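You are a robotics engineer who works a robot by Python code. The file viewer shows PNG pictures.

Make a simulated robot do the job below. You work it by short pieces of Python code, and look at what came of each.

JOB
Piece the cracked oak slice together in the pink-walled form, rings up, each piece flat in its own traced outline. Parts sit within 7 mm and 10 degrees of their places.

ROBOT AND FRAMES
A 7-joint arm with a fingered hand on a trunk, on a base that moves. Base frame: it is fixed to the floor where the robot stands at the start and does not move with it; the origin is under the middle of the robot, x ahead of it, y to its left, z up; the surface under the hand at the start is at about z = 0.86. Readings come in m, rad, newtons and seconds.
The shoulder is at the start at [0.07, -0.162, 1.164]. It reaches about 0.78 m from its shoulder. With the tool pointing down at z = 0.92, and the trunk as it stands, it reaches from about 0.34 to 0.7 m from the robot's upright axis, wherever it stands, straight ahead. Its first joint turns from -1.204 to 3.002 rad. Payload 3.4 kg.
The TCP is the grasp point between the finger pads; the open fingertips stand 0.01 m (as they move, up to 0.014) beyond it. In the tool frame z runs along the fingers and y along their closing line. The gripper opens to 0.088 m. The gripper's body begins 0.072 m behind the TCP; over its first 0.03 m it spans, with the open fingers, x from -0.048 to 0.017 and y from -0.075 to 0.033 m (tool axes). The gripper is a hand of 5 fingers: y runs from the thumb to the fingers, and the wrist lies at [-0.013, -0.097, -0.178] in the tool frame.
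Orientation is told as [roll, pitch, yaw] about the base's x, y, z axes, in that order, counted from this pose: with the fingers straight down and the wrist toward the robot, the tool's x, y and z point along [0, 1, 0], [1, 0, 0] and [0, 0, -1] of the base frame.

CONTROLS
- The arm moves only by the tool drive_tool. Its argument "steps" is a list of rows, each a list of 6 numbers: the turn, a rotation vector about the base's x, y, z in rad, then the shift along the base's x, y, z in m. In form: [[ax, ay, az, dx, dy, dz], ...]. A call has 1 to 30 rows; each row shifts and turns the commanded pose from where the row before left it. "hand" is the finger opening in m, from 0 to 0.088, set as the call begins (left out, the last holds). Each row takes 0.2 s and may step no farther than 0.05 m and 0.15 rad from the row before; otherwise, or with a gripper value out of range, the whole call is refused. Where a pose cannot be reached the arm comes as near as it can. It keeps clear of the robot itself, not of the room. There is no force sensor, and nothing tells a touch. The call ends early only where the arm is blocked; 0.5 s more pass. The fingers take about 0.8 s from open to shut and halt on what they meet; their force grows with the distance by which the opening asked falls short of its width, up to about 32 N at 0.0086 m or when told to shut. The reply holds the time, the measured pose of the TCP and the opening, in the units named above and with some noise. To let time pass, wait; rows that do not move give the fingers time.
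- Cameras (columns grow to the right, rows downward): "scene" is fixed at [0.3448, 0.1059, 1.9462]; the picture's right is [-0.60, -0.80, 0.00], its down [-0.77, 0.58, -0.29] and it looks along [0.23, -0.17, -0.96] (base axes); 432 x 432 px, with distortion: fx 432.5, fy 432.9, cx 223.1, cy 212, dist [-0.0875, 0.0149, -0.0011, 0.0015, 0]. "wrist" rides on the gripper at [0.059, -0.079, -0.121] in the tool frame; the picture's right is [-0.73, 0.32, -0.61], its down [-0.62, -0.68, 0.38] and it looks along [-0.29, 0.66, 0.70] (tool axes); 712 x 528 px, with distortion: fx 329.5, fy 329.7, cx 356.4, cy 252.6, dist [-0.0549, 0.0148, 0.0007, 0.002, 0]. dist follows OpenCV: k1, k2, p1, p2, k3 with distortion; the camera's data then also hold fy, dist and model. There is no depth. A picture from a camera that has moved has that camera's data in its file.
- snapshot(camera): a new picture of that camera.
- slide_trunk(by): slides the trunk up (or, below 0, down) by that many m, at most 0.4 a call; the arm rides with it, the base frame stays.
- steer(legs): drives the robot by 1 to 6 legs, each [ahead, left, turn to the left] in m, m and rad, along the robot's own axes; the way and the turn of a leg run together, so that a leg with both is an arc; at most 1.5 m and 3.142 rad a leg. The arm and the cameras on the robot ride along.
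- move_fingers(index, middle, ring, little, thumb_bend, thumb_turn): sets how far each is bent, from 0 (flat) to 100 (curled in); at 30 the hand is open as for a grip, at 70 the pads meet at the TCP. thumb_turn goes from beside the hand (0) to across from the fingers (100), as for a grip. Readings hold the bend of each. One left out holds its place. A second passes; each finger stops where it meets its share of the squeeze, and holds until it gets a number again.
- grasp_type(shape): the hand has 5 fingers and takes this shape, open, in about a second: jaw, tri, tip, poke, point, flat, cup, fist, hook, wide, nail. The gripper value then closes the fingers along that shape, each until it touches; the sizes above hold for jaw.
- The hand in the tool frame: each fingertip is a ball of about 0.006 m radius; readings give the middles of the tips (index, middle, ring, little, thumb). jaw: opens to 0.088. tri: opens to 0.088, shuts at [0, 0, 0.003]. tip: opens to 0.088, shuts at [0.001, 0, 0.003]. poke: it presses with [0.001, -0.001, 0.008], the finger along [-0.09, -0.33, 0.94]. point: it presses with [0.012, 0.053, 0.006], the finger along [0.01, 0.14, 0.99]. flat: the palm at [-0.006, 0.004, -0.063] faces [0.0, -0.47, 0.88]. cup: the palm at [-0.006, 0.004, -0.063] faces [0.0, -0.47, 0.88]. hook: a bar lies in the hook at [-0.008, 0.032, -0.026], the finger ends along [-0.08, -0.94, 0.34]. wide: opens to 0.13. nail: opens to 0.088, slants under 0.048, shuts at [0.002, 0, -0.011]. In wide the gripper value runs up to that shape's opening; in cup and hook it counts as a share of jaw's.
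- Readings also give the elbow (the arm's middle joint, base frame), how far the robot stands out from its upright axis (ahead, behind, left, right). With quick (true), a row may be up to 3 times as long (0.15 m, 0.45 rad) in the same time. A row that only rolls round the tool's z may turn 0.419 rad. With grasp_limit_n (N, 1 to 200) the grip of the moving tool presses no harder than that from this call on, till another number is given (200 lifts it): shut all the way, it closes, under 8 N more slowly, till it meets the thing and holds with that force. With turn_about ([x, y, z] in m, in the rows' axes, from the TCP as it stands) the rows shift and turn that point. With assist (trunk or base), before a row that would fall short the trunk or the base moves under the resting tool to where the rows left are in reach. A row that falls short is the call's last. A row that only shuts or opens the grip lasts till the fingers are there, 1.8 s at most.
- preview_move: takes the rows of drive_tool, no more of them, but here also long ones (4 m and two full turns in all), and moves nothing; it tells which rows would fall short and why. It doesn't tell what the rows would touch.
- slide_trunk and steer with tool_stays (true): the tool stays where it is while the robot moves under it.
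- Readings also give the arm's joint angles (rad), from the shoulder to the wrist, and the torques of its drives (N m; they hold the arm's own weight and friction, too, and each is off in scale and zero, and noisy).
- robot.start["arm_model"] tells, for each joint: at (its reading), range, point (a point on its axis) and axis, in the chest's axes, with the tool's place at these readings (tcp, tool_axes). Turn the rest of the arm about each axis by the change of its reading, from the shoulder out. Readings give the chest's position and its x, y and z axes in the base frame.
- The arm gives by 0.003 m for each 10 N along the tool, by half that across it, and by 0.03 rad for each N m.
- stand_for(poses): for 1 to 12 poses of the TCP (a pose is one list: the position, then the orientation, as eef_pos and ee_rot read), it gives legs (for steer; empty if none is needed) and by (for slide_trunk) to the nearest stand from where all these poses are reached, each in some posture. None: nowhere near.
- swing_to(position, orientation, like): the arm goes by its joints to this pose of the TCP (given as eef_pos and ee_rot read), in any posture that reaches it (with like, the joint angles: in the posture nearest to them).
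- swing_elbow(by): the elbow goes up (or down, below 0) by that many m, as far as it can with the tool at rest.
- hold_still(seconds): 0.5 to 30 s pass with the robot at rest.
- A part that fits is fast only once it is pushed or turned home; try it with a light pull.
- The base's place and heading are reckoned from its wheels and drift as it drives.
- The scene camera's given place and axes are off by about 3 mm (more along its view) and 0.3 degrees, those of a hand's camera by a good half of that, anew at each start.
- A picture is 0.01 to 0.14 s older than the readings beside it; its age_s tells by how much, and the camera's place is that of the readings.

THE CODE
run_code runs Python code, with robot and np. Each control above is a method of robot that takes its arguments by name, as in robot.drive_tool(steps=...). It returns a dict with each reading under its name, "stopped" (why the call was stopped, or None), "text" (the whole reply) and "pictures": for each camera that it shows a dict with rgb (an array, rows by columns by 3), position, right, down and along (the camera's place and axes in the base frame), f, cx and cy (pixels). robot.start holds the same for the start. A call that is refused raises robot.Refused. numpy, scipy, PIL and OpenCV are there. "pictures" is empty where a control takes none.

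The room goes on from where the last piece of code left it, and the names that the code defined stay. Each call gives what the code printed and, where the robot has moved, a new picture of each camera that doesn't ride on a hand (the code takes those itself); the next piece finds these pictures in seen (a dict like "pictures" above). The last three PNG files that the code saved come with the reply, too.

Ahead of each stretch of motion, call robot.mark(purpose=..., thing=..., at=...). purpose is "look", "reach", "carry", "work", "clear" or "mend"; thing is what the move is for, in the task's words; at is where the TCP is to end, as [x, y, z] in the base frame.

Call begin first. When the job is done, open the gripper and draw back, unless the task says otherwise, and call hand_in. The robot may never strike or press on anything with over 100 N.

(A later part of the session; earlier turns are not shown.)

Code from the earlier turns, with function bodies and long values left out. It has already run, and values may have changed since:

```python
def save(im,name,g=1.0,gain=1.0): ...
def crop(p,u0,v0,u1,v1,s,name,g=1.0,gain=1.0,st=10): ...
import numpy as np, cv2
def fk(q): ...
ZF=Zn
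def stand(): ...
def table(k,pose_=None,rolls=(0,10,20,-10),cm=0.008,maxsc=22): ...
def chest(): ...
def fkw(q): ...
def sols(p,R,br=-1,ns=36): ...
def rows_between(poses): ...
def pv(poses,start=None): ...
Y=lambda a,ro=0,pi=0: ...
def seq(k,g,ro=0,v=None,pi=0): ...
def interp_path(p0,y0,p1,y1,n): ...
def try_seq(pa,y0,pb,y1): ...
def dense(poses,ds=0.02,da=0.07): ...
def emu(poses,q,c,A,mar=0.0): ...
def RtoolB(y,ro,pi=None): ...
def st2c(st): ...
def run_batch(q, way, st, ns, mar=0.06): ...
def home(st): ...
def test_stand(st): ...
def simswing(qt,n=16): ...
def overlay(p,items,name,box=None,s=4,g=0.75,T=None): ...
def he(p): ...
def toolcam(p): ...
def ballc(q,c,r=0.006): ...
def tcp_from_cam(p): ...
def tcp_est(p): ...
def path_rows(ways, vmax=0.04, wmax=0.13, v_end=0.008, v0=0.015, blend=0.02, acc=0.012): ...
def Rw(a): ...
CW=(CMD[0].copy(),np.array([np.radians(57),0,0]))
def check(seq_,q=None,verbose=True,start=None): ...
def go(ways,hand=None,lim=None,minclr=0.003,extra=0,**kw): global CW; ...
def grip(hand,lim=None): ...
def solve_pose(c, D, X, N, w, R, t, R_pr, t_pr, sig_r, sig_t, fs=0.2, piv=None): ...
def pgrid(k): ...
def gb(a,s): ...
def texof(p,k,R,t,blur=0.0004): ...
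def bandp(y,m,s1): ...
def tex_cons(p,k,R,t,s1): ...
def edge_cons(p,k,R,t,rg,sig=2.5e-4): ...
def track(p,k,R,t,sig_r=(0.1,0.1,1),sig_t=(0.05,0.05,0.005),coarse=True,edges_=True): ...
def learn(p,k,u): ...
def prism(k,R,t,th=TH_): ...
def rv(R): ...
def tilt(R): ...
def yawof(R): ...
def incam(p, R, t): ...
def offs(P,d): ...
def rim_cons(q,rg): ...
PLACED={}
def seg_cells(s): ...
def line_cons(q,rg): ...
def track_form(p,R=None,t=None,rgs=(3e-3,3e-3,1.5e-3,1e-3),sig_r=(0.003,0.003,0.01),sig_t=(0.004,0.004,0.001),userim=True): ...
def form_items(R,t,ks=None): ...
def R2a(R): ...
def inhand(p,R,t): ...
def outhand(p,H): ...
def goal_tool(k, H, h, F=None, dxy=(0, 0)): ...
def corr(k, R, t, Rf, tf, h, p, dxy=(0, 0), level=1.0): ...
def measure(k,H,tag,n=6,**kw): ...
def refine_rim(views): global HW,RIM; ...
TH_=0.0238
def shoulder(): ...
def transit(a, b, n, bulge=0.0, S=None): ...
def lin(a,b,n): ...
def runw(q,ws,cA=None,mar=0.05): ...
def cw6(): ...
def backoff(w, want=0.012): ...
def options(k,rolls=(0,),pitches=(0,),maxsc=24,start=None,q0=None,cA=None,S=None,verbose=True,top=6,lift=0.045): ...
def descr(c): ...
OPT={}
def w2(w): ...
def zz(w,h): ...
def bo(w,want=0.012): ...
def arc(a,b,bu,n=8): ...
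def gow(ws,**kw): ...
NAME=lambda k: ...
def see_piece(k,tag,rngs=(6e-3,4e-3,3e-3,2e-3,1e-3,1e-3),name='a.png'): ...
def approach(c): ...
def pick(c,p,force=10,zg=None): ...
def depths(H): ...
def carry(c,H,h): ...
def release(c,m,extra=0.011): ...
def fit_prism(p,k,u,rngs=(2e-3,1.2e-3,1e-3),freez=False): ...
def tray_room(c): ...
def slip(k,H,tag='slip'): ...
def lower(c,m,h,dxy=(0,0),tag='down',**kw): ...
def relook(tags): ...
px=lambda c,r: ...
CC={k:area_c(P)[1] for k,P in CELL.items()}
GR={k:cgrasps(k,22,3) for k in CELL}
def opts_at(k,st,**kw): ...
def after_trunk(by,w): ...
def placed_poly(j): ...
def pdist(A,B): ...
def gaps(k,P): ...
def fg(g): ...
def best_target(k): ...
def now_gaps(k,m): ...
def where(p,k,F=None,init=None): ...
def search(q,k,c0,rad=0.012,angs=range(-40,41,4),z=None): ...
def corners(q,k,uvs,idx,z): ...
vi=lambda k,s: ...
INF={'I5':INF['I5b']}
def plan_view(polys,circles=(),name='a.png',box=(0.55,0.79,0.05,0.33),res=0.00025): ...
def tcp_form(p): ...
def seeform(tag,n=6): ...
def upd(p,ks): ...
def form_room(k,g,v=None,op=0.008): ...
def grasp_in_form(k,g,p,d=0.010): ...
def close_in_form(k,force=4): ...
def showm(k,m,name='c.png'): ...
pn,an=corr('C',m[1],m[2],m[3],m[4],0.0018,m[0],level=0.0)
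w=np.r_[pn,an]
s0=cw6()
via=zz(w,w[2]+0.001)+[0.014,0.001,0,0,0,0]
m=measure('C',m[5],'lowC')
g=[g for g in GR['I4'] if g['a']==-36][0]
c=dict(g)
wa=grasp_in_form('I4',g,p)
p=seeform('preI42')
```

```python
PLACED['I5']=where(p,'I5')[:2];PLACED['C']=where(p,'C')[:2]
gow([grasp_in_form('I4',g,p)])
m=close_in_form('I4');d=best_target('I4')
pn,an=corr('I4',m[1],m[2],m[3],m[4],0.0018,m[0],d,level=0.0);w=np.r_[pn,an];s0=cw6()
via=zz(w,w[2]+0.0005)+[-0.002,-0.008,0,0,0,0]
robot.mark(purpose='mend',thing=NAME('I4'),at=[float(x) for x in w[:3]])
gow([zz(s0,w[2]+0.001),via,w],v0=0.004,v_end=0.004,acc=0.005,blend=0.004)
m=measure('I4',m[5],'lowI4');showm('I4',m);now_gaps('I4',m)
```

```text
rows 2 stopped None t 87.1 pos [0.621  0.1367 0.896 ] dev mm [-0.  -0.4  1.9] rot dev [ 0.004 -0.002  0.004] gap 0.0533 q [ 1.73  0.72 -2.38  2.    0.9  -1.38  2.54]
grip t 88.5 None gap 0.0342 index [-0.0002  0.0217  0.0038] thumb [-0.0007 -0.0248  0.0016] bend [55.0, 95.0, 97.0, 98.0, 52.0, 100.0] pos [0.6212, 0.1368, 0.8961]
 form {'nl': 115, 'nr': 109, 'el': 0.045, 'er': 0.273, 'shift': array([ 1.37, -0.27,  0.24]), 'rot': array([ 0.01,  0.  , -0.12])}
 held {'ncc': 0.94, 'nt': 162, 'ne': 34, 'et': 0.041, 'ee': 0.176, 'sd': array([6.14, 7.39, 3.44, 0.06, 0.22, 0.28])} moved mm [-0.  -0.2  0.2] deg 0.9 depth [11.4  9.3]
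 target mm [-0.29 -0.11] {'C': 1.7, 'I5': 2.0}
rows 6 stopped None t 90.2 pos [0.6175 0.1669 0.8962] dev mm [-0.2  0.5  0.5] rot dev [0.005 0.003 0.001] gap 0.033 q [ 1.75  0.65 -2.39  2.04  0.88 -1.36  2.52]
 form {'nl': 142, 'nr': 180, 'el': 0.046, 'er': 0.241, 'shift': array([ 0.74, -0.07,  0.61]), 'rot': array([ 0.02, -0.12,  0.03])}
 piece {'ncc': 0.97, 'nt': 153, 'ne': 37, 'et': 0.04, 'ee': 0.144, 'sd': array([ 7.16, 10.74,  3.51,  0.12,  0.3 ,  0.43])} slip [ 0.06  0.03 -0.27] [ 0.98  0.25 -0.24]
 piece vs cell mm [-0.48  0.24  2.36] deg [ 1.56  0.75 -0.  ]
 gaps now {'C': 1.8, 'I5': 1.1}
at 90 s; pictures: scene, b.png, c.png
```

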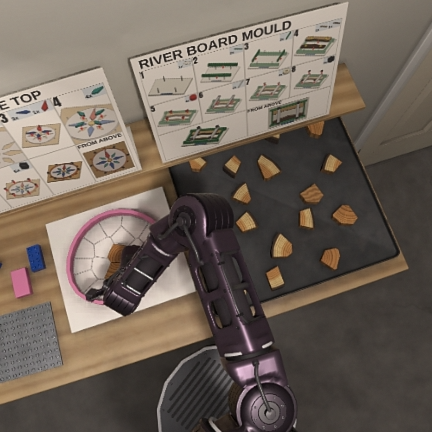

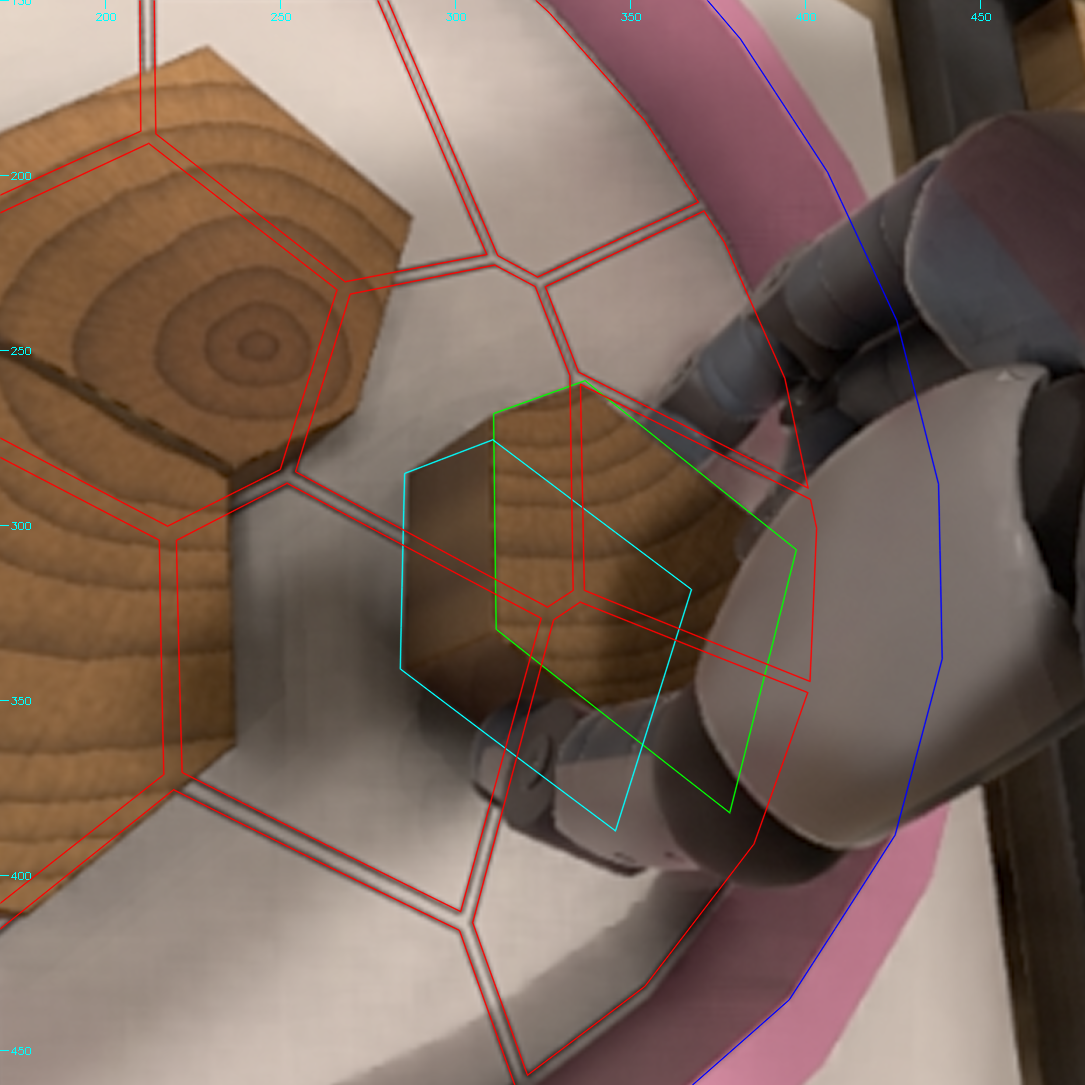

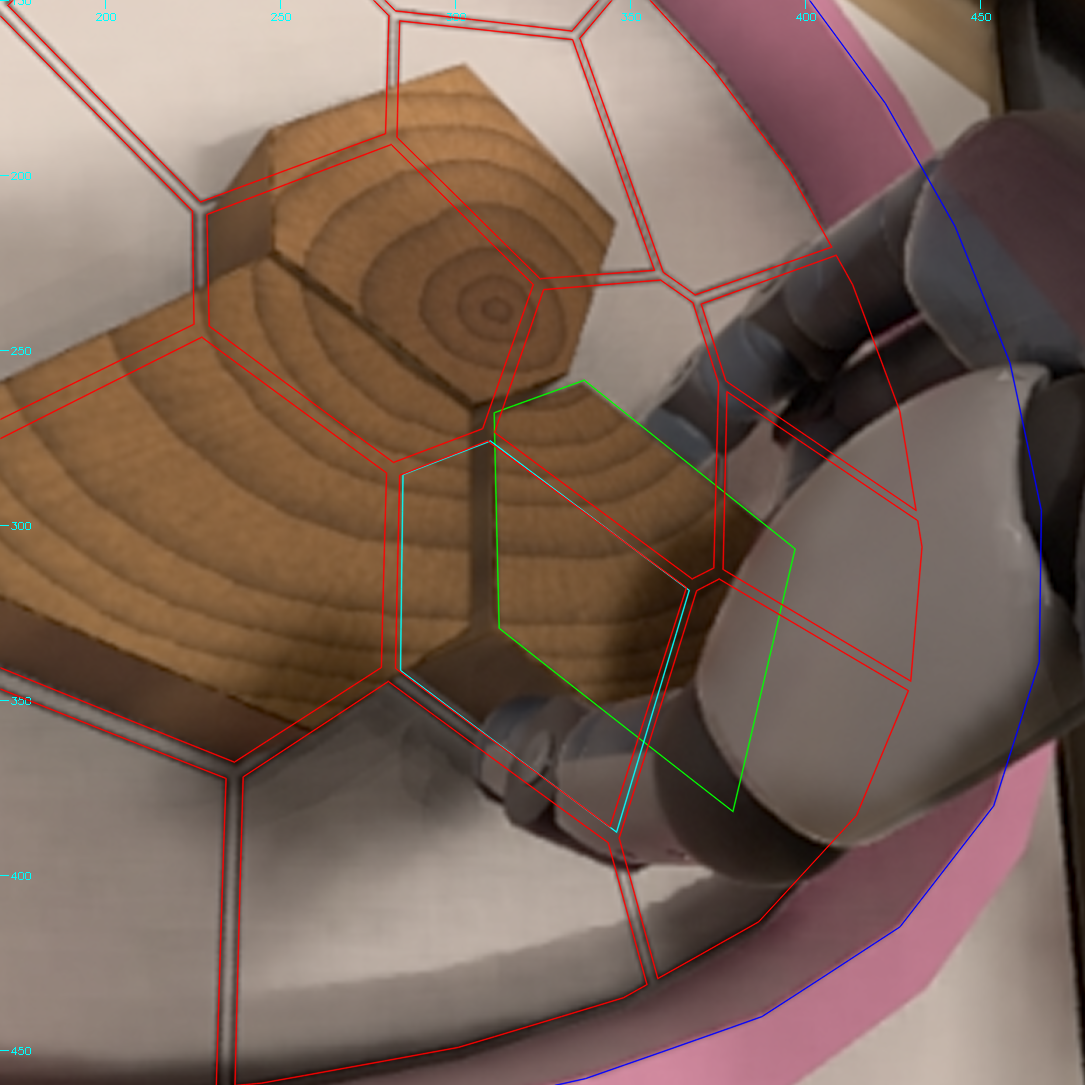

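```python
p=release(c,m,0.010);del INF['I4']
ZG=0.882;ZP=0.8948
for k in ['I6','I3','O1','O2','O3','O4','O5','O6','O8','O9','O10']: OPT[k]=options(k,rolls=(0,-10,10,20) if k in('O1','O2','O3') else (0,),top=3)
```

```text
grip t 91.6 None gap 0.049 index [0.0002 0.0299 0.0036] thumb [ 0.0004 -0.0306  0.0015] bend [47.0, 93.0, 96.0, 97.0, 49.0, 100.0] pos [0.6175, 0.1668, 0.8964]
 form {'nl': 139, 'nr': 180, 'el': 0.052, 'er': 0.28, 'shift': array([ 0.74, -0.1 ,  0.56]), 'rot': array([ 0.03, -0.12,  0.03])}
 lies {'ncc': 0.96, 'nt': 172, 'ne': 35, 'et': 0.031, 'ee': 0.19, 'sd': array([7.18, 9.19, 3.33, 0.09, 0.23, 0.33])} off mm [-0.29  0.37  0.59] deg [ 1.15 -0.02 -0.34]
I6  ok  pick    9 place  -42 ro   0 pi   0 bu 1 dev  4 sc  7 s  4 w 52 drop 0 clr  16 mar 0.05 trav 10.5 err   0   0 cost 19.3 ['I1', 'O9']
I6  ok  pick  -27 place  -78 ro   0 pi   0 bu 1 dev 13 sc 19 s  6 w 50 drop 1 clr  17 mar 0.05 trav  9.2 err   0   0 cost 35.3 ['C', 'O10', 'O9']
I3  ok  pick   32 place   69 ro   0 pi   0 bu 1 dev  6 sc  6 s  0 w 40 drop 1 clr  63 mar 0.05 trav  7.9 err   0   0 cost 21.1 ['C', 'O5']
O1  ok  pick  -53 place  -72 ro  20 pi   0 bu 0 dev 20 sc 20 s  0 w 44 drop 0 clr  28 mar 0.05 trav  9.8 err   0   0 cost 38.3 ['O12', 'O2']
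O1  ok  pick   -2 place  -21 ro -10 pi   0 bu 0 dev 17 sc 19 s  3 w 43 drop 2 clr  19 mar 0.05 trav 11.1 err   0   0 cost 42.1 ['I1', 'W']
O2  BAD pick   74 place   69 ro -10 pi   0 bu 1 dev 18 sc 18 s  0 w 50 drop 0 clr  13 mar 0.05 trav  7.8 err  10   0 cost 141.1 ['O1', 'O3']
O3  BAD pick    8 place   36 ro -10 pi   0 bu 1 dev 15 sc 15 s  0 w 61 drop 0 clr -18 mar 0.05 trav  7.6 err   0   0 cost 128.1 ['O2', 'O4']
O4  ok  pick   22 place  -75 ro   0 pi   0 bu 1 dev  6 sc 14 s -9 w 47 drop 2 clr  27 mar 0.05 trav  9.5 err   0   0 cost 32.4 ['I3', 'W']
O5  ok  pick   58 place  138 ro   0 pi   0 bu 1 dev 13 sc 13 s  0 w 33 drop 0 clr   4 mar 0.05 trav  8.2 err   0   0 cost 24.2 ['O4', 'O6']
O6  ok  pick   25 place   48 ro   0 pi   0 bu 1 dev  8 sc 11 s -4 w 42 drop 2 clr  13 mar 0.05 trav  5.6 err   0   0 cost 26.5 ['I4', 'W']
O8  ok  pick   56 place  -21 ro   0 pi   0 bu 1 dev  5 sc  5 s  0 w 36 drop 2 clr  63 mar 0.05 trav 12.6 err   0   0 cost 26.0 ['I5', 'W']
O9  ok  pick   48 place  138 ro   0 pi   0 bu 1 dev  7 sc  7 s  0 w 50 drop 2 clr  42 mar 0.05 trav  8.3 err   0   0 cost 24.7 ['I6', 'W']
O9  ok  pick    9 place   99 ro   0 pi   0 bu 1 dev 11 sc 11 s  0 w 55 drop 2 clr  91 mar 0.05 trav  7.2 err   0   0 cost 27.9 ['I5', 'W']
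O9  ok  pick   69 place  159 ro   0 pi   0 bu 1 dev 16 sc 22 s  9 w 54 drop 2 clr  30 mar 0.05 trav  8.5 err   0   0 cost 40.4 ['I6', 'W']
O10 BAD pick   99 place  -81 ro   0 pi   0 bu 1 dev 10 sc 10 s  0 w 47 drop 2 clr  47 mar 0.05 trav 15.9 err   6   9 cost 142.5 ['I6', 'W']
at 92 s; pictures: scene, d.png
```

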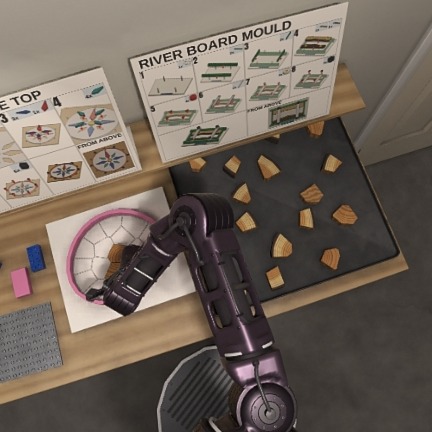

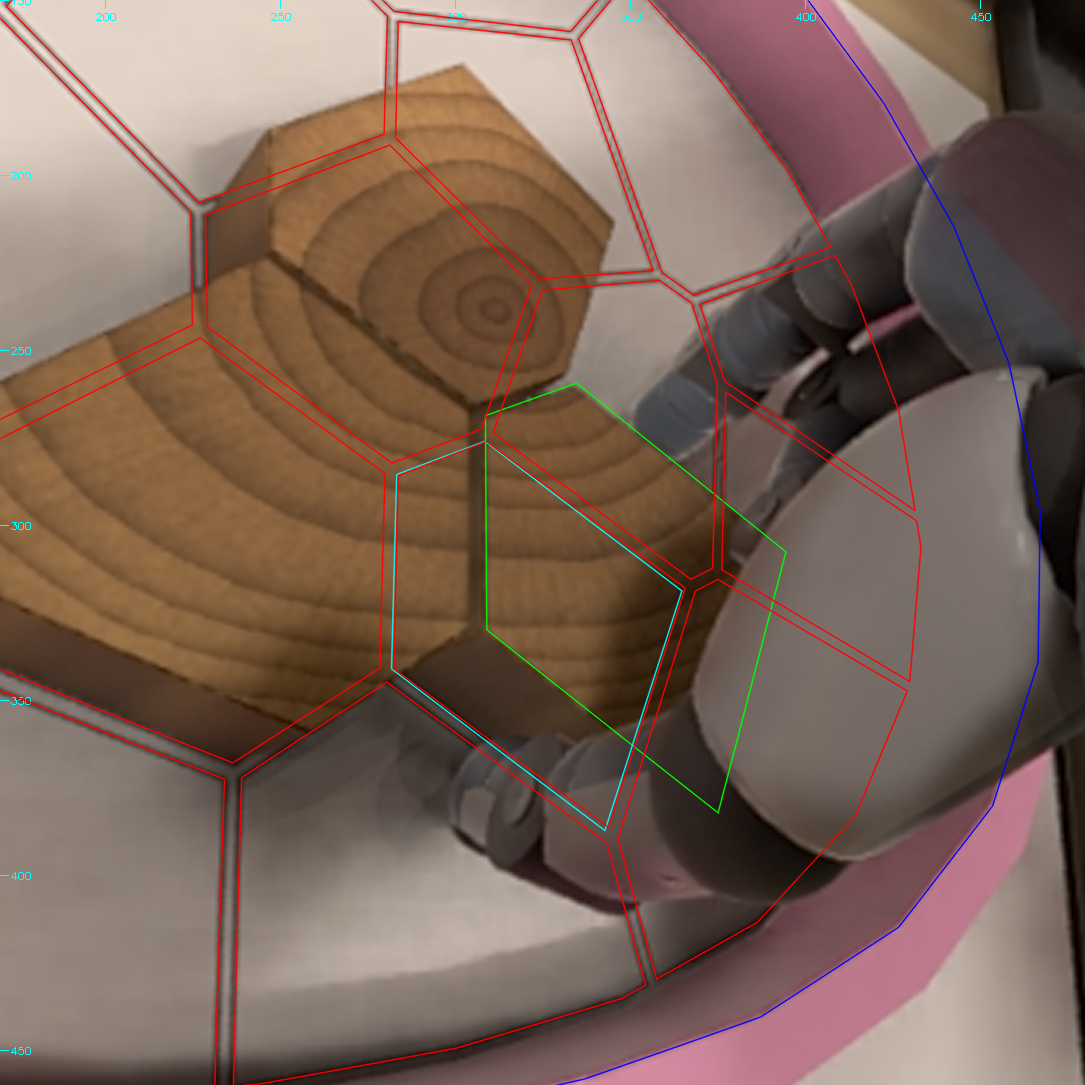

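```python
c=OPT['I6'][0];print(c['q1'].round(2),c['q2'].round(2),tray_room(c))
p,u,fr=approach(c);print(tray_room(c))
save(cv2.resize(p['rgb'],None,fx=1.5,fy=1.5,interpolation=cv2.INTER_CUBIC),'w.png',g=0.8)
```

```text
[ 2.21  2.3  -1.99  1.1   1.76 -1.14 -1.16] [ 1.72  0.37 -2.35  1.69  1.13 -1.31  2.48] (np.float64(0.0243366276399788), 'I2')
rows 18 stopped None t 96.5 pos [ 0.3997 -0.3414  0.9666] dev mm [ 0.1 -2.5  1.6] rot dev [-0.003 -0.    -0.004] gap 0.0687 q [ 1.84  2.26 -1.8   1.26  1.95 -1.11 -1.03]
 prism [ 0.12 -0.06] deg 0.13 grow -0.13 fit 0.80 0.21
seen I6 [ 0.3996 -0.3328  0.8981] moved mm [-1.8  1.4] deg 0.1 fit 1.00 0.12 free z 0.8886 bark 0.0
(np.float64(0.0258060774445961), 'I2')
at 97 s; pictures: scene, a.png, w.png
```

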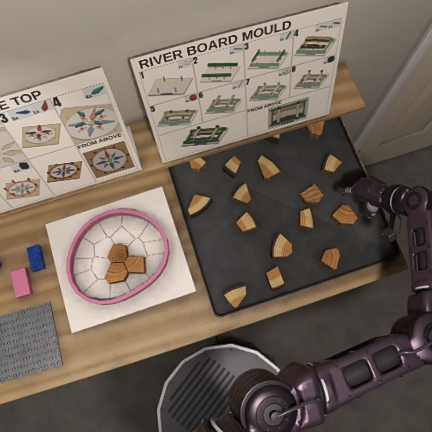

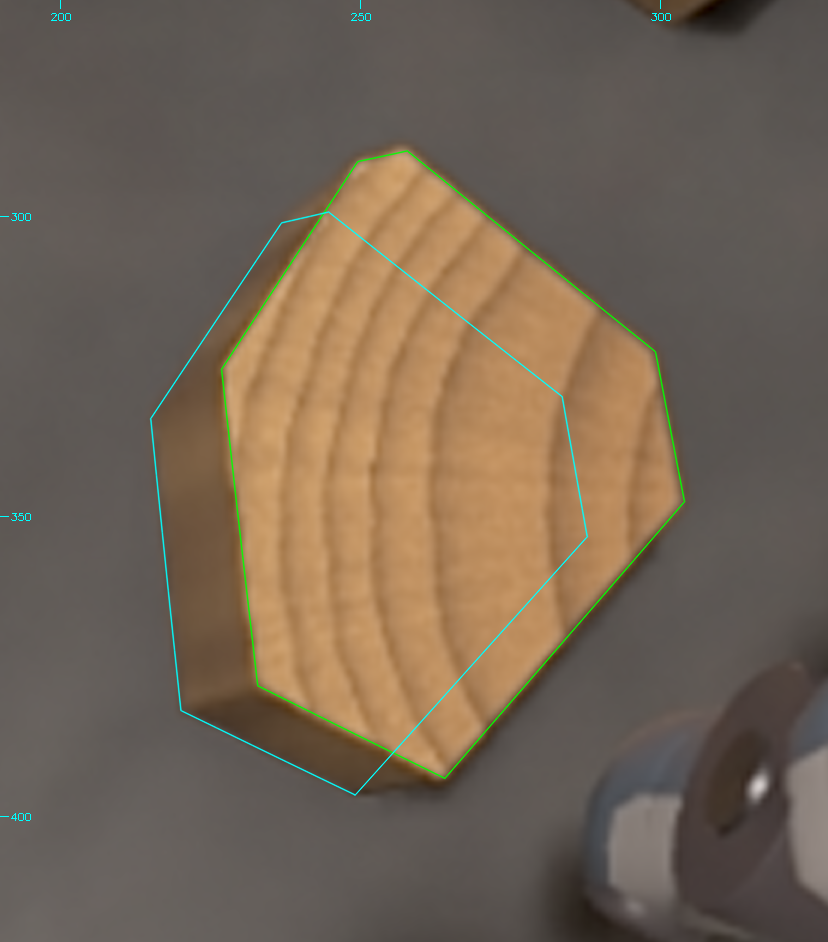

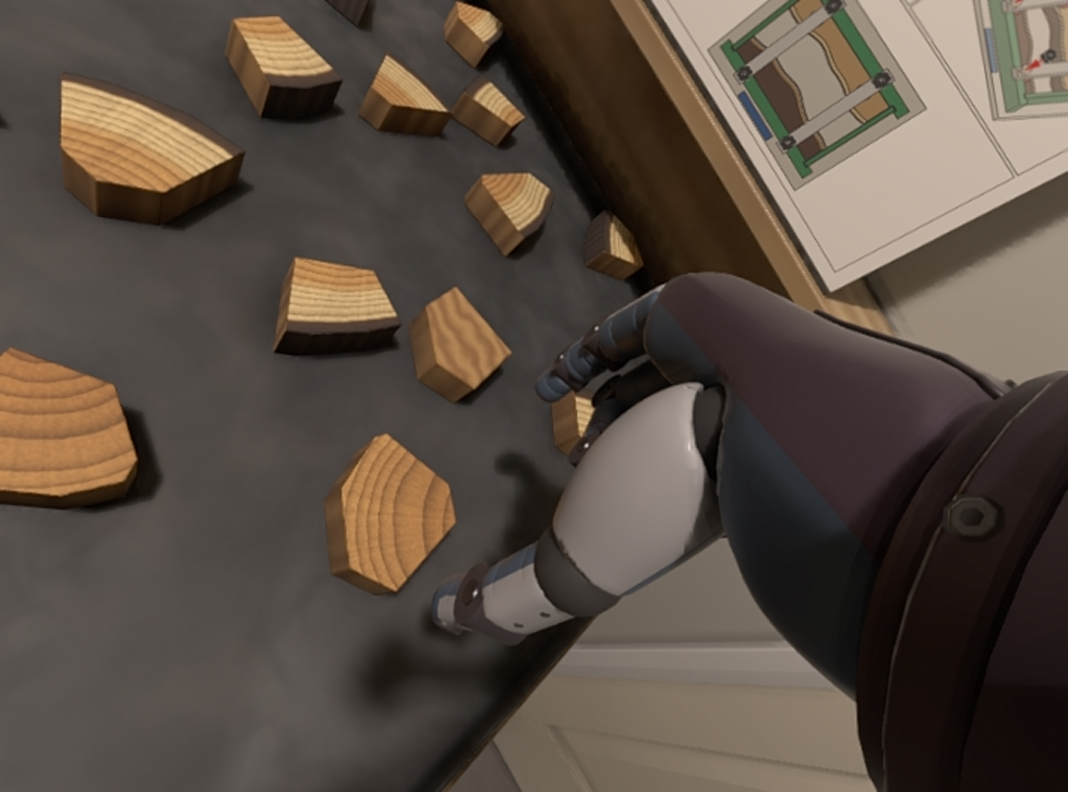

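```python
import inspect
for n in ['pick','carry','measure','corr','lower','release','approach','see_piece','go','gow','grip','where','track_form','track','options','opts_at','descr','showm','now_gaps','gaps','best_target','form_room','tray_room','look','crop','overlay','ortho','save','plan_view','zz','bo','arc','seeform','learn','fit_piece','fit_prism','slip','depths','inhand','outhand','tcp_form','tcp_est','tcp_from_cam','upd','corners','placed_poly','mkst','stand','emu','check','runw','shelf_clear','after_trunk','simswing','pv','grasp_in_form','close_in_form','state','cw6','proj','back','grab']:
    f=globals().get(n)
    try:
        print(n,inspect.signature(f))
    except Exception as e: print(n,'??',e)
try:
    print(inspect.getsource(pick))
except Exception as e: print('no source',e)
print(c); print(cw6())
```

```text
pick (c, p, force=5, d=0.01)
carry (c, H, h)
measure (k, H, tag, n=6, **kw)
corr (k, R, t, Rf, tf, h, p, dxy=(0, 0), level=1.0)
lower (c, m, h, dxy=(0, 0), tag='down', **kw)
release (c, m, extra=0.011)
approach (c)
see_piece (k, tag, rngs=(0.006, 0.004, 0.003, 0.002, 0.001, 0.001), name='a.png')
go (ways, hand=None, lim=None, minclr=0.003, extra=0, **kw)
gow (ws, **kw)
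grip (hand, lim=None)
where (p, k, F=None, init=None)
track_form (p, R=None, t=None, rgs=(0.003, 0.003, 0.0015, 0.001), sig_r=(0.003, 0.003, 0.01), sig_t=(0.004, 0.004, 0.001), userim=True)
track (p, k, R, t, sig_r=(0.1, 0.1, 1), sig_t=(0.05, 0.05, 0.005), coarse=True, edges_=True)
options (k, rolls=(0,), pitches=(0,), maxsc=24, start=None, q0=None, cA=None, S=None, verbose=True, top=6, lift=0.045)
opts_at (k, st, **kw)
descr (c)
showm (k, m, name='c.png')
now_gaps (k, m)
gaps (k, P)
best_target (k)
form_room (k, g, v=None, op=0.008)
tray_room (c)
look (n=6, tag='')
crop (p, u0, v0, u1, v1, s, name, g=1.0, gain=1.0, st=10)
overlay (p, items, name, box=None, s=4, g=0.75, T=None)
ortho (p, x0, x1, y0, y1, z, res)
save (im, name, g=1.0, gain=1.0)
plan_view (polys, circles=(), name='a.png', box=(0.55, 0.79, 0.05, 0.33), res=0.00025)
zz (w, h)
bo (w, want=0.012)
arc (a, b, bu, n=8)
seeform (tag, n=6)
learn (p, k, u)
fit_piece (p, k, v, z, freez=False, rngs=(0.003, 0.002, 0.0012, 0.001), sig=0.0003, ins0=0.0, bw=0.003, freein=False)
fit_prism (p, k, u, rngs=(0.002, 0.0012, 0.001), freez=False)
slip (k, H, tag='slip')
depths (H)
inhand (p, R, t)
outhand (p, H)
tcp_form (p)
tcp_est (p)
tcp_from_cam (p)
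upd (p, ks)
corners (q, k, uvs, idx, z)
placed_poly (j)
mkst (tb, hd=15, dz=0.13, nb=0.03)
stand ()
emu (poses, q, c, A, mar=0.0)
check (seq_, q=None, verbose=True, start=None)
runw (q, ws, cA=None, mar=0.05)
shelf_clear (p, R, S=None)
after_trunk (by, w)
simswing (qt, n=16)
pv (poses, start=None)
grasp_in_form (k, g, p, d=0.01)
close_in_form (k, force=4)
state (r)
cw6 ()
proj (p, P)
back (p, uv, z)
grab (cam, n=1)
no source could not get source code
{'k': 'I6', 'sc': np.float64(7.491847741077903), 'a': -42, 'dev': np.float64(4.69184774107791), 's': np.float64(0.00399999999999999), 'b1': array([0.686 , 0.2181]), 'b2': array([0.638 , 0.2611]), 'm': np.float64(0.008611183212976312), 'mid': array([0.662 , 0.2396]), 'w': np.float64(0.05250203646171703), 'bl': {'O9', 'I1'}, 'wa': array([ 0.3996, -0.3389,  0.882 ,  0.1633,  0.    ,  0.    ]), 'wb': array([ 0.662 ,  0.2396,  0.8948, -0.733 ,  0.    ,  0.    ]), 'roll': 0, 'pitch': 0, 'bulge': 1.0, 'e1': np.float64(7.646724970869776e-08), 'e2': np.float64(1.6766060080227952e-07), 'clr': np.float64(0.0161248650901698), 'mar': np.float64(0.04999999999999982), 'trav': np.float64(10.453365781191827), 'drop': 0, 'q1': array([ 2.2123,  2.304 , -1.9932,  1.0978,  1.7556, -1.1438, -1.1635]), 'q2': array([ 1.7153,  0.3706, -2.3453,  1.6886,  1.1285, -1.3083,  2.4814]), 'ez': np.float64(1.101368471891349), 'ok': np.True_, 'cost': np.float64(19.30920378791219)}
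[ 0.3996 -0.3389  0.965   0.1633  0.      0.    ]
at 97 s; pictures: none, as the robot has not moved
```

```python
import dis
def summ(f):
    co=f.__code__
    out=[]
    for ins in dis.get_instructions(f):
        if ins.opname in('RESUME','PRECALL','PUSH_NULL','CACHE','POP_TOP','KW_NAMES','COPY_FREE_VARS','MAKE_CELL','NOP','EXTENDED_ARG'): 
            if ins.opname=='POP_TOP': out.append(';')
            continue
        a=ins.argrepr.replace('NULL + ','').replace('NULL|self + ','').replace(' + NULL','')
        if ins.opname.startswith('STORE'): out.append('->'+a+';' if a else '->[];')
        elif ins.opname.startswith('CALL'): out.append('call%s'%(ins.arg if ins.arg is not None else ''))
        elif ins.opname in('LOAD_ATTR','LOAD_METHOD'): out.append('.'+a)
        elif ins.opname=='BINARY_SUBSCR': out.append('[]')
        elif ins.opname.startswith('BUILD'): out.append(ins.opname[6:9].lower()+str(ins.arg))
        elif a: out.append(a if len(a)<50 else '<c>')
        else: out.append(ins.opname.lower())
    print('##',f.__name__,' '.join(out))
for n in ['pick','carry','measure','corr','lower','release','approach','see_piece','go','gow','grip','showm','now_gaps']: summ(globals()[n])
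```

```text
ap ag 0 [] c 'wb' [] 3 [] - call1 + ag 0 ->[]; np .r_ pg, ag tup2 [] ->wb; cw6 call0 ->s0; bo zz s0 0.932 call2 call1 ->la; bo zz wb max 0.94 wb 2 [] 0.008 + call2 call2 call1 ->hb; robot .mark|self 'carry' NAME k call1 pg 0 0 h lis3 - get_iter x swap lis0 swap get_iter to L2 ->x; float x call1 list_append to L1 end_for ; swap ->x; ('purpose', 'thing', 'at') call3 ; gow zz s0 max 0.912 s0 2 [] 0.005 + call2 call2 la lis2 arc la, hb c 'bulge' [] call3 + wb 2 [] ZP 0.028 + bool(<) to L3 zz wb ZP 0.031 + call2 lis1 to L4 lis0 + wb lis1 + 0.01 ('v0',) call2 ; measure k, H 'hover' k + call3 ->m; print ' gap' ST 'finger_gap' [] 'depth' depths m 5 [] call1 .round|self 1 call1 call4 ; overlay m 0 [] prism k, m 1 [] m 2 [] call3 form_items m 3 [] m 4 [] call2 + 'c.png' (170, 150, 480, 460) 3.5 0.7 ('box', 's', 'g') call6 ; m return_value swap ; swap ->x; reraise
## measure look n, tag call2 ->p; track_form p call1 unpack_sequence ->Rf, tf; ->fi; track p, k lis2 outhand p, H call2 list_extend call6 map0 kw dict_merge call1 unpack_sequence ->R, t; ->info; inhand p, R t call3 ->H2; Rf, tf tup2 p 'F' ->[]; list PLACED call1 p 'placed' ->[]; print ' form' fi call2 ; print ' piece' info 'slip' H2 1 [] H 1 [] - 1000.0 * .round|self 2 call1 rv H2 0 [] H 0 [] .T @ call1 call5 ; print ' piece vs cell mm' Rf .T t, tf - @ np .r_ CC k [] ZF TH_ + tup2 [] - 1000.0 * .round|self 2 call1 'deg' rv Rf .T R @ call1 call4 ; p, R t, Rf tf, H2 tup6 return_value
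## corr tcp_from_cam p call1 unpack_sequence ->x, Rt; Rf, R .T @ ->dR; Rot .from_matrix|self dR call1 .as_rotvec|self call0 ->w, w; None 2 copy copy copy binary_slice level *= swap swap swap ->[]; Rot .from_rotvec|self w call1 .as_matrix|self call0 ->dR; t, R None None sli2 2 tup2 [] TH_ * 2 / - ->mid, Rf; np .r_ CC k [] dxy + ZF TH_ 2 / + h + tup2 [] @ tf + ->goal; goal, dR x, mid - @ + ->xn; R2a dR Rw CW 1 [] call1 @ call1 ->a; CW 1 [] 0 [] wrap a 0 [] CW 1 [] 0 [] - call1 + a 0 ->[]; CW 0 [] xn + x - a tup2 return_value
## lower c 'k' [] ->k; corr k, m 1 [] m 2 [] m 3 [] m 4 [] h, m 0 [] np .array|self dxy call1 call8 unpack_sequence ->pn, an; np .r_ pn, an tup2 [] ->w; gow CW 0 [] 2 [] w 2 [] - 0.008 bool(>) to L1 zz w CW 0 [] 2 [] 0.002 - call2 lis1 to L2 lis0 w lis1 + tup1 0.004 0.005 0.004 0.001 ('v0', 'v_end', 'acc', 'blend') con4 kw dict_merge call1 ; measure k, m 5 [] tag, k + False ('coarse',) call4 ->m; overlay m 0 [] prism k, m 1 [] m 2 [] call3 form_items m 3 [] m 4 [] call2 + 'c.png' (170, 150, 480, 460) 3.5 0.7 ('box', 's', 'g') call6 ; m return_value
## release c 'k' [] ->k; robot .mark|self 'clear' NAME k call1 CW 0 [] lis0 (0, 0, 0.045) list_extend + get_iter x swap lis0 swap get_iter to L2 ->x; float x call1 list_append to L1 end_for ; swap ->x; ('purpose', 'thing', 'at') call3 ; grip c 'w' [] extra + call1 ; c 'w' [] extra + OPENED 0 ->[]; look 6 'open' k + call2 ->p; None PLACED k ->[]; track_form p, m 3 [] m 4 [] call3 unpack_sequence ->Rf, tf; ->fi, Rf; tf tup2 p 'F' ->[]; list PLACED call1 p 'placed' ->[]; m 3 [] .T m 2 [] m 4 [] - @ ->l; ZF TH_ + l 2 ->[]; Rf Rz yawof m 3 [] .T m 1 [] @ call1 call1 @ ->R0_; track p, k R0_, Rf l @ tf + (0.02, 0.02, 1) (0.05, 0.05, 0.001) ('sig_r', 'sig_t') call6 unpack_sequence ->R, t; ->info, Rf; .T R @ Rf .T t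, tf - @ tup2 PLACED k ->[]; print ' form' fi call2 ; print ' lies' info 'off mm' PLACED k [] 1 [] np .r_ CC k [] ZF TH_ + tup2 [] - 1000.0 * .round|self 2 call1 'deg' rv PLACED k [] 0 [] call1 call6 ; overlay p prism k, R t call3 form_items Rf, tf call2 + 'd.png' (170, 150, 480, 460) 3.5 0.7 ('box', 's', 'g') call6 ; p return_value swap ; swap ->x; reraise
## approach c 'k' [] ->k; cw6 call0 ->s0; bo zz s0 max s0 2 [] 0.945 call2 call2 call1 ->s1; bo zz c 'wa' [] 0.965 call2 call1 ->ha; robot .mark|self 'reach' NAME k call1 c 'wa' [] None 3 binary_slice get_iter x swap lis0 swap get_iter to L2 ->x; float x call1 list_append to L1 end_for ; swap ->x; ('purpose', 'thing', 'at') call3 ; s0 2 [] 0.92 bool(<) to L3 zz s0, s0 2 [] 0.022 + call2 lis1 to L4 lis0 ->up; gow up, s1 lis1 + arc s1, ha c 'bulge' [] call3 + OPENED 0 [] c 'w' [] 0.012 + bool(>) to L5 None to L6 c 'w' [] 0.016 + 0.015 ('hand', 'v_end') call3 ; see_piece k 'pre' k + call2 return_value swap ; swap ->x; reraise
## see_piece look 8 tag call2 ->p; None ->best; ((0, 0), (3, 0), (-3, 0), (0, 3), (0, -3)) get_iter to L5 unpack_sequence ->dx, dy; fit_piece p, k POSE k [] dx 0.001 * dy 0.001 * 0 lis3 + ZT rngs 0.0062 ('rngs', 'bw') call6 unpack_sequence ->u, fr; ->e, _; best to L2 fr, best 1 [] 0.02 + bool(>) to L3 u, fr e tup3 ->best; fr 0.9 bool(>) to L4 to L1 ; to L6 end_for ; best unpack_sequence ->u, fr; ->e; fit_piece p, k u ZT True (0.0015, 0.001) 0.0062 ('freez', 'rngs', 'bw') call7 unpack_sequence ->uz, frz; ->ez, _; fit_prism p, k u call3 unpack_sequence ->u5; ->f5; ->e5; print ' prism' u5 None 2 binary_slice u None 2 binary_slice - 1000.0 * .round|self 2 call1 'deg %.2f grow %.2f fit %.2f %.2f' np .degrees|self u5 2 [] u 2 [] - call1 u5 4 [] 1000.0 * f5 e5 tup4 % call3 ; k 0 [] 'O' bool(!=) to L7 u5 None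 3 binary_slice to L8 u5 None 3 binary_slice u None 3 binary_slice + 2 / u None 3 ->[]; print 'seen' k, u None 3 binary_slice 'moved mm' u None 2 binary_slice POSE k [] None 2 binary_slice - 1000.0 * .round|self 1 call1 'deg %.1f' np .degrees|self u 2 [] POSE k [] 2 [] - call1 % 'fit %.2f %.2f' fr, e tup2 % 'free z %.4f bark %.1f' uz 3 [] u 5 [] 1000.0 * tup2 % call8 ; u None 3 binary_slice .copy|self call0 POSE k ->[]; learn p, k u call3 ; p, u tup2 HOV k ->[]; name to_bool to L9 overlay p prism k Rz u 2 [] call1 np .r_ u None 2 binary_slice u 3 [] tup2 [] call3 name 6 0.65 ('s', 'g') call5 ; p, u fr tup3 return_value
## go path_rows CW lis1 ways + tup1 map0 kw dict_merge call1 ->seq_; check seq_ False ('verbose',) call2 unpack_sequence ->e, cl; ->_, cl; minclr bool(>) to L1 load_assertion_error 'shelf' cl tup2 call0 raise_varargs rows_between CW lis1 seq_ + get_iter p a swap lis0 swap get_iter to L3 unpack_sequence ->p, a; p Rw a call1 tup2 list_append to L2 end_for ; swap ->a; ->p; call1 0.0 lis1 6 * lis1 extra * + ->rows; len rows call1 30 bool(<=) to L4 load_assertion_error len rows call1 call0 raise_varargs robot .preview_move|self rows ('steps',) call1 .get|self 'would fall short' call1 ->f, f; to_bool to L5 load_assertion_error f call0 raise_varargs map0 ->a; hand to L6 float hand call1 a 'hand' ->[]; lim to L7 lim, a 'grasp_limit_n' ->[]; state robot .drive_tool () 'steps' rows map1 a dict_merge call1 call1 ->r, seq_; -1 [] 0 [] .copy|self call0 seq_ -1 [] 1 [] .copy|self call0 tup2 ->CW; pose call0 unpack_sequence ->x; ->R; print 'rows' len rows call1 'stopped' r 'stopped' [] 't' r 'time' [] 'pos' x 'dev mm' x CW 0 [] - 1000.0 * .round|self 1 call1 'rot dev' Rot .from_matrix|self R Rw CW 1 [] call1 .T @ call1 .as_rotvec|self call0 .round|self 3 call1 'gap' r 'finger_gap'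 [] 'q' np .array|self r 'joint angles' [] call1 .round|self 2 call1 call16 ; r 'stopped' [] to L8 load_assertion_error r 'text' [] call0 raise_varargs r return_value swap ; swap ->a; ->p; reraise
## gow go ws get_iter w swap lis0 swap get_iter to L2 ->w; w2 w call1 list_append to L1 end_for ; swap ->w; tup1 map0 kw dict_merge call1 return_value swap ; swap ->w; reraise
## grip lim to L1 map0 to L2 'grasp_limit_n' lim map1 ->a; state robot .drive_tool () 0.0 lis1 6 * lis1 float hand call1 ('steps', 'hand') con2 a dict_merge call1 call1 ->r; np .array|self r 'fingertips' [] call1 ->ft; print 'grip t' r 'time' [] r 'stopped' [] 'gap' r 'finger_gap' [] 'index' ft 0 [] 'thumb' ft 4 [] 'bend' r 'bend' [] 'pos' r 'eef_pos' [] call13 ; r return_value
## showm overlay m 0 [] prism k, m 1 [] m 2 [] call3 form_items m 3 [] m 4 [] call2 + name (170, 150, 480, 460) 3.5 0.7 ('box', 's', 'g') call6 ; None
## now_gaps m 3 [] .T m 1 [] @ m 3 [] .T m 2 [] m 4 [] - @ ->t_, R_; P3 CELL k [] CC k [] - TH_ unary_negative call2 R_ .T @ t_ + None None sli2 None 2 sli2 tup2 [] ->P; print ' gaps now' fg gaps k, P call2 call1 call2 ; None
at 97 s; pictures: none, as the robot has not moved
```

```python
for n in ['pick']: summ(globals()[n])
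co=carry.__code__; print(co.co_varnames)
summ(carry)
```

```text
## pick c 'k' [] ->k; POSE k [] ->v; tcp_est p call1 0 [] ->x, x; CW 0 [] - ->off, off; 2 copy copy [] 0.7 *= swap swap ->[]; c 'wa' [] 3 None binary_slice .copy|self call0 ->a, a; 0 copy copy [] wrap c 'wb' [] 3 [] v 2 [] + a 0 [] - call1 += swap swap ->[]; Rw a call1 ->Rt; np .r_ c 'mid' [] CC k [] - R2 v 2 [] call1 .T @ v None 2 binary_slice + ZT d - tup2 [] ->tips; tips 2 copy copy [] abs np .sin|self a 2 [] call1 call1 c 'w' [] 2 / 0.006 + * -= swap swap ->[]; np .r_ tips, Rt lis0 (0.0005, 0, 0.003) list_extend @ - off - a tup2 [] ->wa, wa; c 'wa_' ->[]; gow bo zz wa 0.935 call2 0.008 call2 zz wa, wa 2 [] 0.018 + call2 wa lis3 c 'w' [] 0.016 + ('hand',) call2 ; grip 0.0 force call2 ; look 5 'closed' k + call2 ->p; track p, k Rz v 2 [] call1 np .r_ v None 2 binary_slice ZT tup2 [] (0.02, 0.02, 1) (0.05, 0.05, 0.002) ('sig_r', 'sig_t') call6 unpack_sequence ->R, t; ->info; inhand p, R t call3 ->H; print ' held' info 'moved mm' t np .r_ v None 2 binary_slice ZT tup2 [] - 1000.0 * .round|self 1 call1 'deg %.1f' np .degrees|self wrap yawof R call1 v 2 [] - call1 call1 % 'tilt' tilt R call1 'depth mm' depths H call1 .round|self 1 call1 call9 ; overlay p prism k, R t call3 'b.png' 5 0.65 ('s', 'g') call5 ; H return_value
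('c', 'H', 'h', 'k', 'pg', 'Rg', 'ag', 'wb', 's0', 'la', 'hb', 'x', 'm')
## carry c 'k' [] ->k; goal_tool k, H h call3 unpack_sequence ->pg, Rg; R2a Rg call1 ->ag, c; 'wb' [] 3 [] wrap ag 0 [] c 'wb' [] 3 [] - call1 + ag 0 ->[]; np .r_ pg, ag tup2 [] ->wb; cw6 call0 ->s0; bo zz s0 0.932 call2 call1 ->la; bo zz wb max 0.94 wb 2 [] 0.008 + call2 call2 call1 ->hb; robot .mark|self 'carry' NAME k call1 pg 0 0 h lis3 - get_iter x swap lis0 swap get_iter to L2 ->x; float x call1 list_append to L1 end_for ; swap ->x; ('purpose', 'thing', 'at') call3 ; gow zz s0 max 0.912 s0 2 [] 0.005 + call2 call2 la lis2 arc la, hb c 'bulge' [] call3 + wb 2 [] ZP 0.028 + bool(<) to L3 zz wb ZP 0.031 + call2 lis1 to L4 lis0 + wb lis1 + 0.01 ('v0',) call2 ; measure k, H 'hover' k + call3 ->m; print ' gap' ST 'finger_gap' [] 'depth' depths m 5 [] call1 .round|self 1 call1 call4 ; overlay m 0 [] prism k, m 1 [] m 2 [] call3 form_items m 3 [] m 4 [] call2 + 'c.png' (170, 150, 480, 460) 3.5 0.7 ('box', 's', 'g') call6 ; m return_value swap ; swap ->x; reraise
at 97 s; pictures: none, as the robot has not moved
```

```python
H=pick(c,p,force=4)
```

```text
rows 5 stopped None t 97.9 pos [ 0.3984 -0.336   0.8818] dev mm [ 0.7 -0.   1. ] rot dev [ 0.003 -0.001 -0.   ] gap 0.0687 q [ 2.06  2.28 -2.07  1.14  1.94 -1.02 -1.18]
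grip t 99.7 None gap 0.0507 index [-0.0006  0.0315  0.0038] thumb [-0.0002 -0.0311  0.0038] bend [47.0, 97.0, 98.0, 99.0, 48.0, 100.0] pos [0.3985, -0.3359, 0.8822]
 held {'ncc': 0.99, 'nt': 215, 'ne': 39, 'et': 0.027, 'ee': 0.087, 'sd': array([6.22, 6.03, 4.19, 0.4 , 0.14, 0.47])} moved mm [ 1.4  0.3 -1. ] deg -0.6 tilt [0.57 0.02] depth mm [ 9.7 10.5]
at 100 s; pictures: scene, b.png
```

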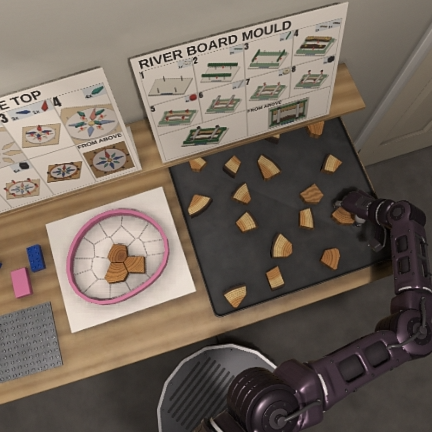

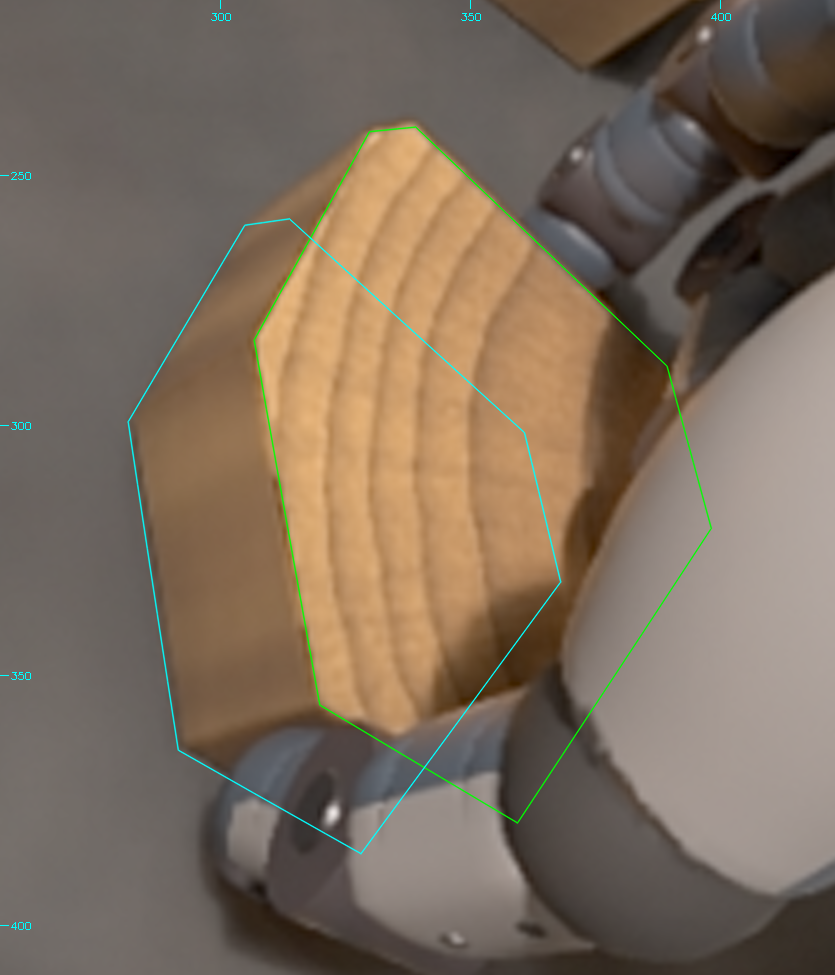

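```python
m=carry(c,H,0.029); now_gaps('I6',m); print({k:CC[k].round(4) for k in CC})
```

```text
rows 22 stopped None t 105.2 pos [0.6643 0.2399 0.9276] dev mm [ 0.2 -2.2  2.7] rot dev [ 0.007 -0.001  0.003] gap 0.0511 q [ 1.79  0.39 -2.33  1.74  1.16 -1.34  2.46]
 form {'nl': 111, 'nr': 181, 'el': 0.025, 'er': 0.144, 'shift': array([ 0.12, -0.64,  2.11]), 'rot': array([ 0.05, -0.06, -0.02])}
 piece {'ncc': 0.93, 'nt': 226, 'ne': 38, 'et': 0.04, 'ee': 0.122, 'sd': array([6.95, 5.35, 4.43, 0.17, 0.41, 0.49])} slip [ 0.53 -0.08  0.35] [ 0.13 -0.69 -0.72]
 piece vs cell mm [ 0.63 -0.32 29.44] deg [-0.17  0.59  0.88]
 gap 0.0511 depth [ 9.4 10.2]
 gaps now {'C': 1.6, 'I5': 1.8}
{'C': array([0.6647, 0.1867]), 'I1': array([0.7041, 0.2081]), 'I2': array([0.6984, 0.156 ]), 'I3': array([0.6502, 0.1429]), 'I4': array([0.6162, 0.1668]), 'I5': array([0.6269, 0.2161]), 'I6': array([0.6668, 0.2412]), 'O1': array([0.7477, 0.2066]), 'O2': array([0.7437, 0.1604]), 'O3': array([0.707 , 0.1138]), 'O4': array([0.6621, 0.0928]), 'O5': array([0.6269, 0.1029]), 'O6': array([0.5921, 0.1291]), 'O7': array([0.5827, 0.1882]), 'O8': array([0.5902, 0.2377]), 'O9': array([0.6208, 0.277 ]), 'O10': array([0.6648, 0.2909]), 'O11': array([0.701 , 0.2778]), 'O12': array([0.7294, 0.2499])}
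at 105 s; pictures: scene, c.png
```

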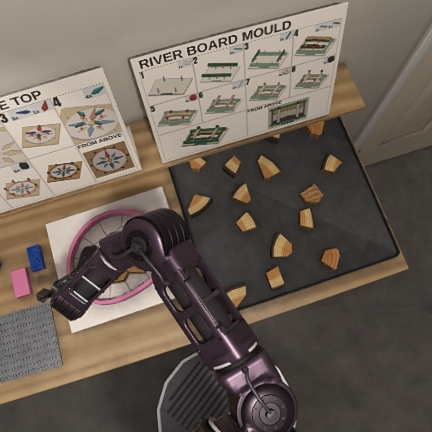

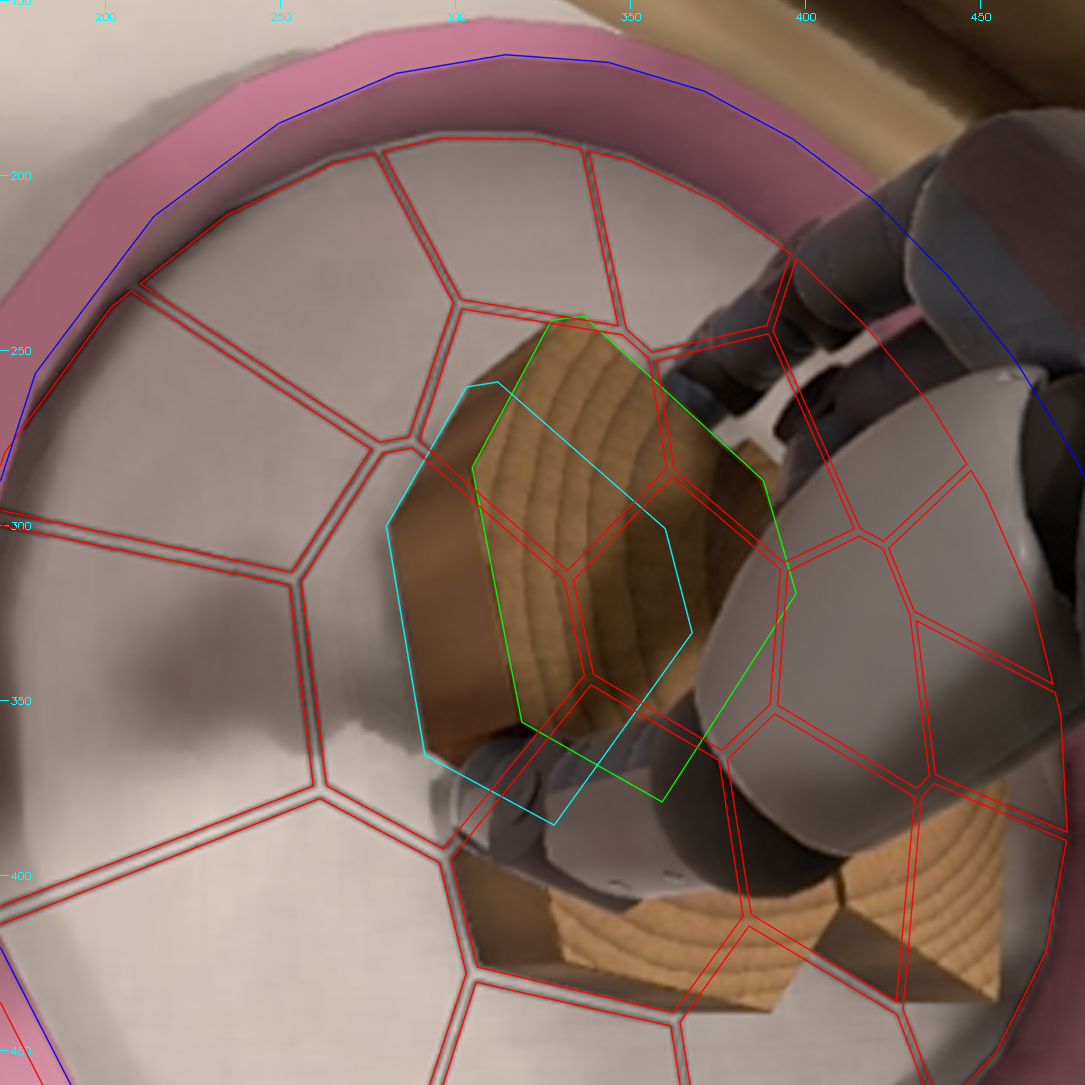

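```python
def lower2(c,m,off,h=0.002,fin=(0,0),tag='down'):
    k=c['k']
    def W(hh,d): 
        pn,an=corr(k,m[1],m[2],m[3],m[4],hh,m[0],np.array(d)); return np.r_[pn,an]
    w0=W(0.027,off); w1=W(h+0.003,off); w2_=W(h,fin)
    gow([w0,w1,w2_],v0=0.004,v_end=0.004,acc=0.004,blend=0.001)
    m=measure(k,m[5],tag+k,coarse=False); showm(k,m); now_gaps(k,m)
    return m
m=lower2(c,m,(0.0012,0.002))
```

```text
rows 5 stopped None t 106.6 pos [0.6643 0.2415 0.8988] dev mm [ 0.7 -1.   1.4] rot dev [0.004 0.001 0.001] gap 0.0511 q [ 1.72  0.37 -2.34  1.7   1.11 -1.32  2.5 ]
 form {'nl': 82, 'nr': 164, 'el': 0.038, 'er': 0.138, 'shift': array([ 1.42, -0.11,  1.42]), 'rot': array([ 0.03, -0.1 ,  0.06])}
 piece {'ncc': 0.93, 'nt': 227, 'ne': 40, 'et': 0.042, 'ee': 0.115, 'sd': array([7.09, 5.4 , 4.48, 0.17, 0.41, 0.49])} slip [-0.11  0.25  0.3 ] [-0.08 -0.23  0.  ]
 piece vs cell mm [-0.07 -0.47  1.6 ] deg [-0.24  0.12 -0.09]
 gaps now {'C': 1.5, 'I5': 1.7}
at 107 s; pictures: scene, c.png
```

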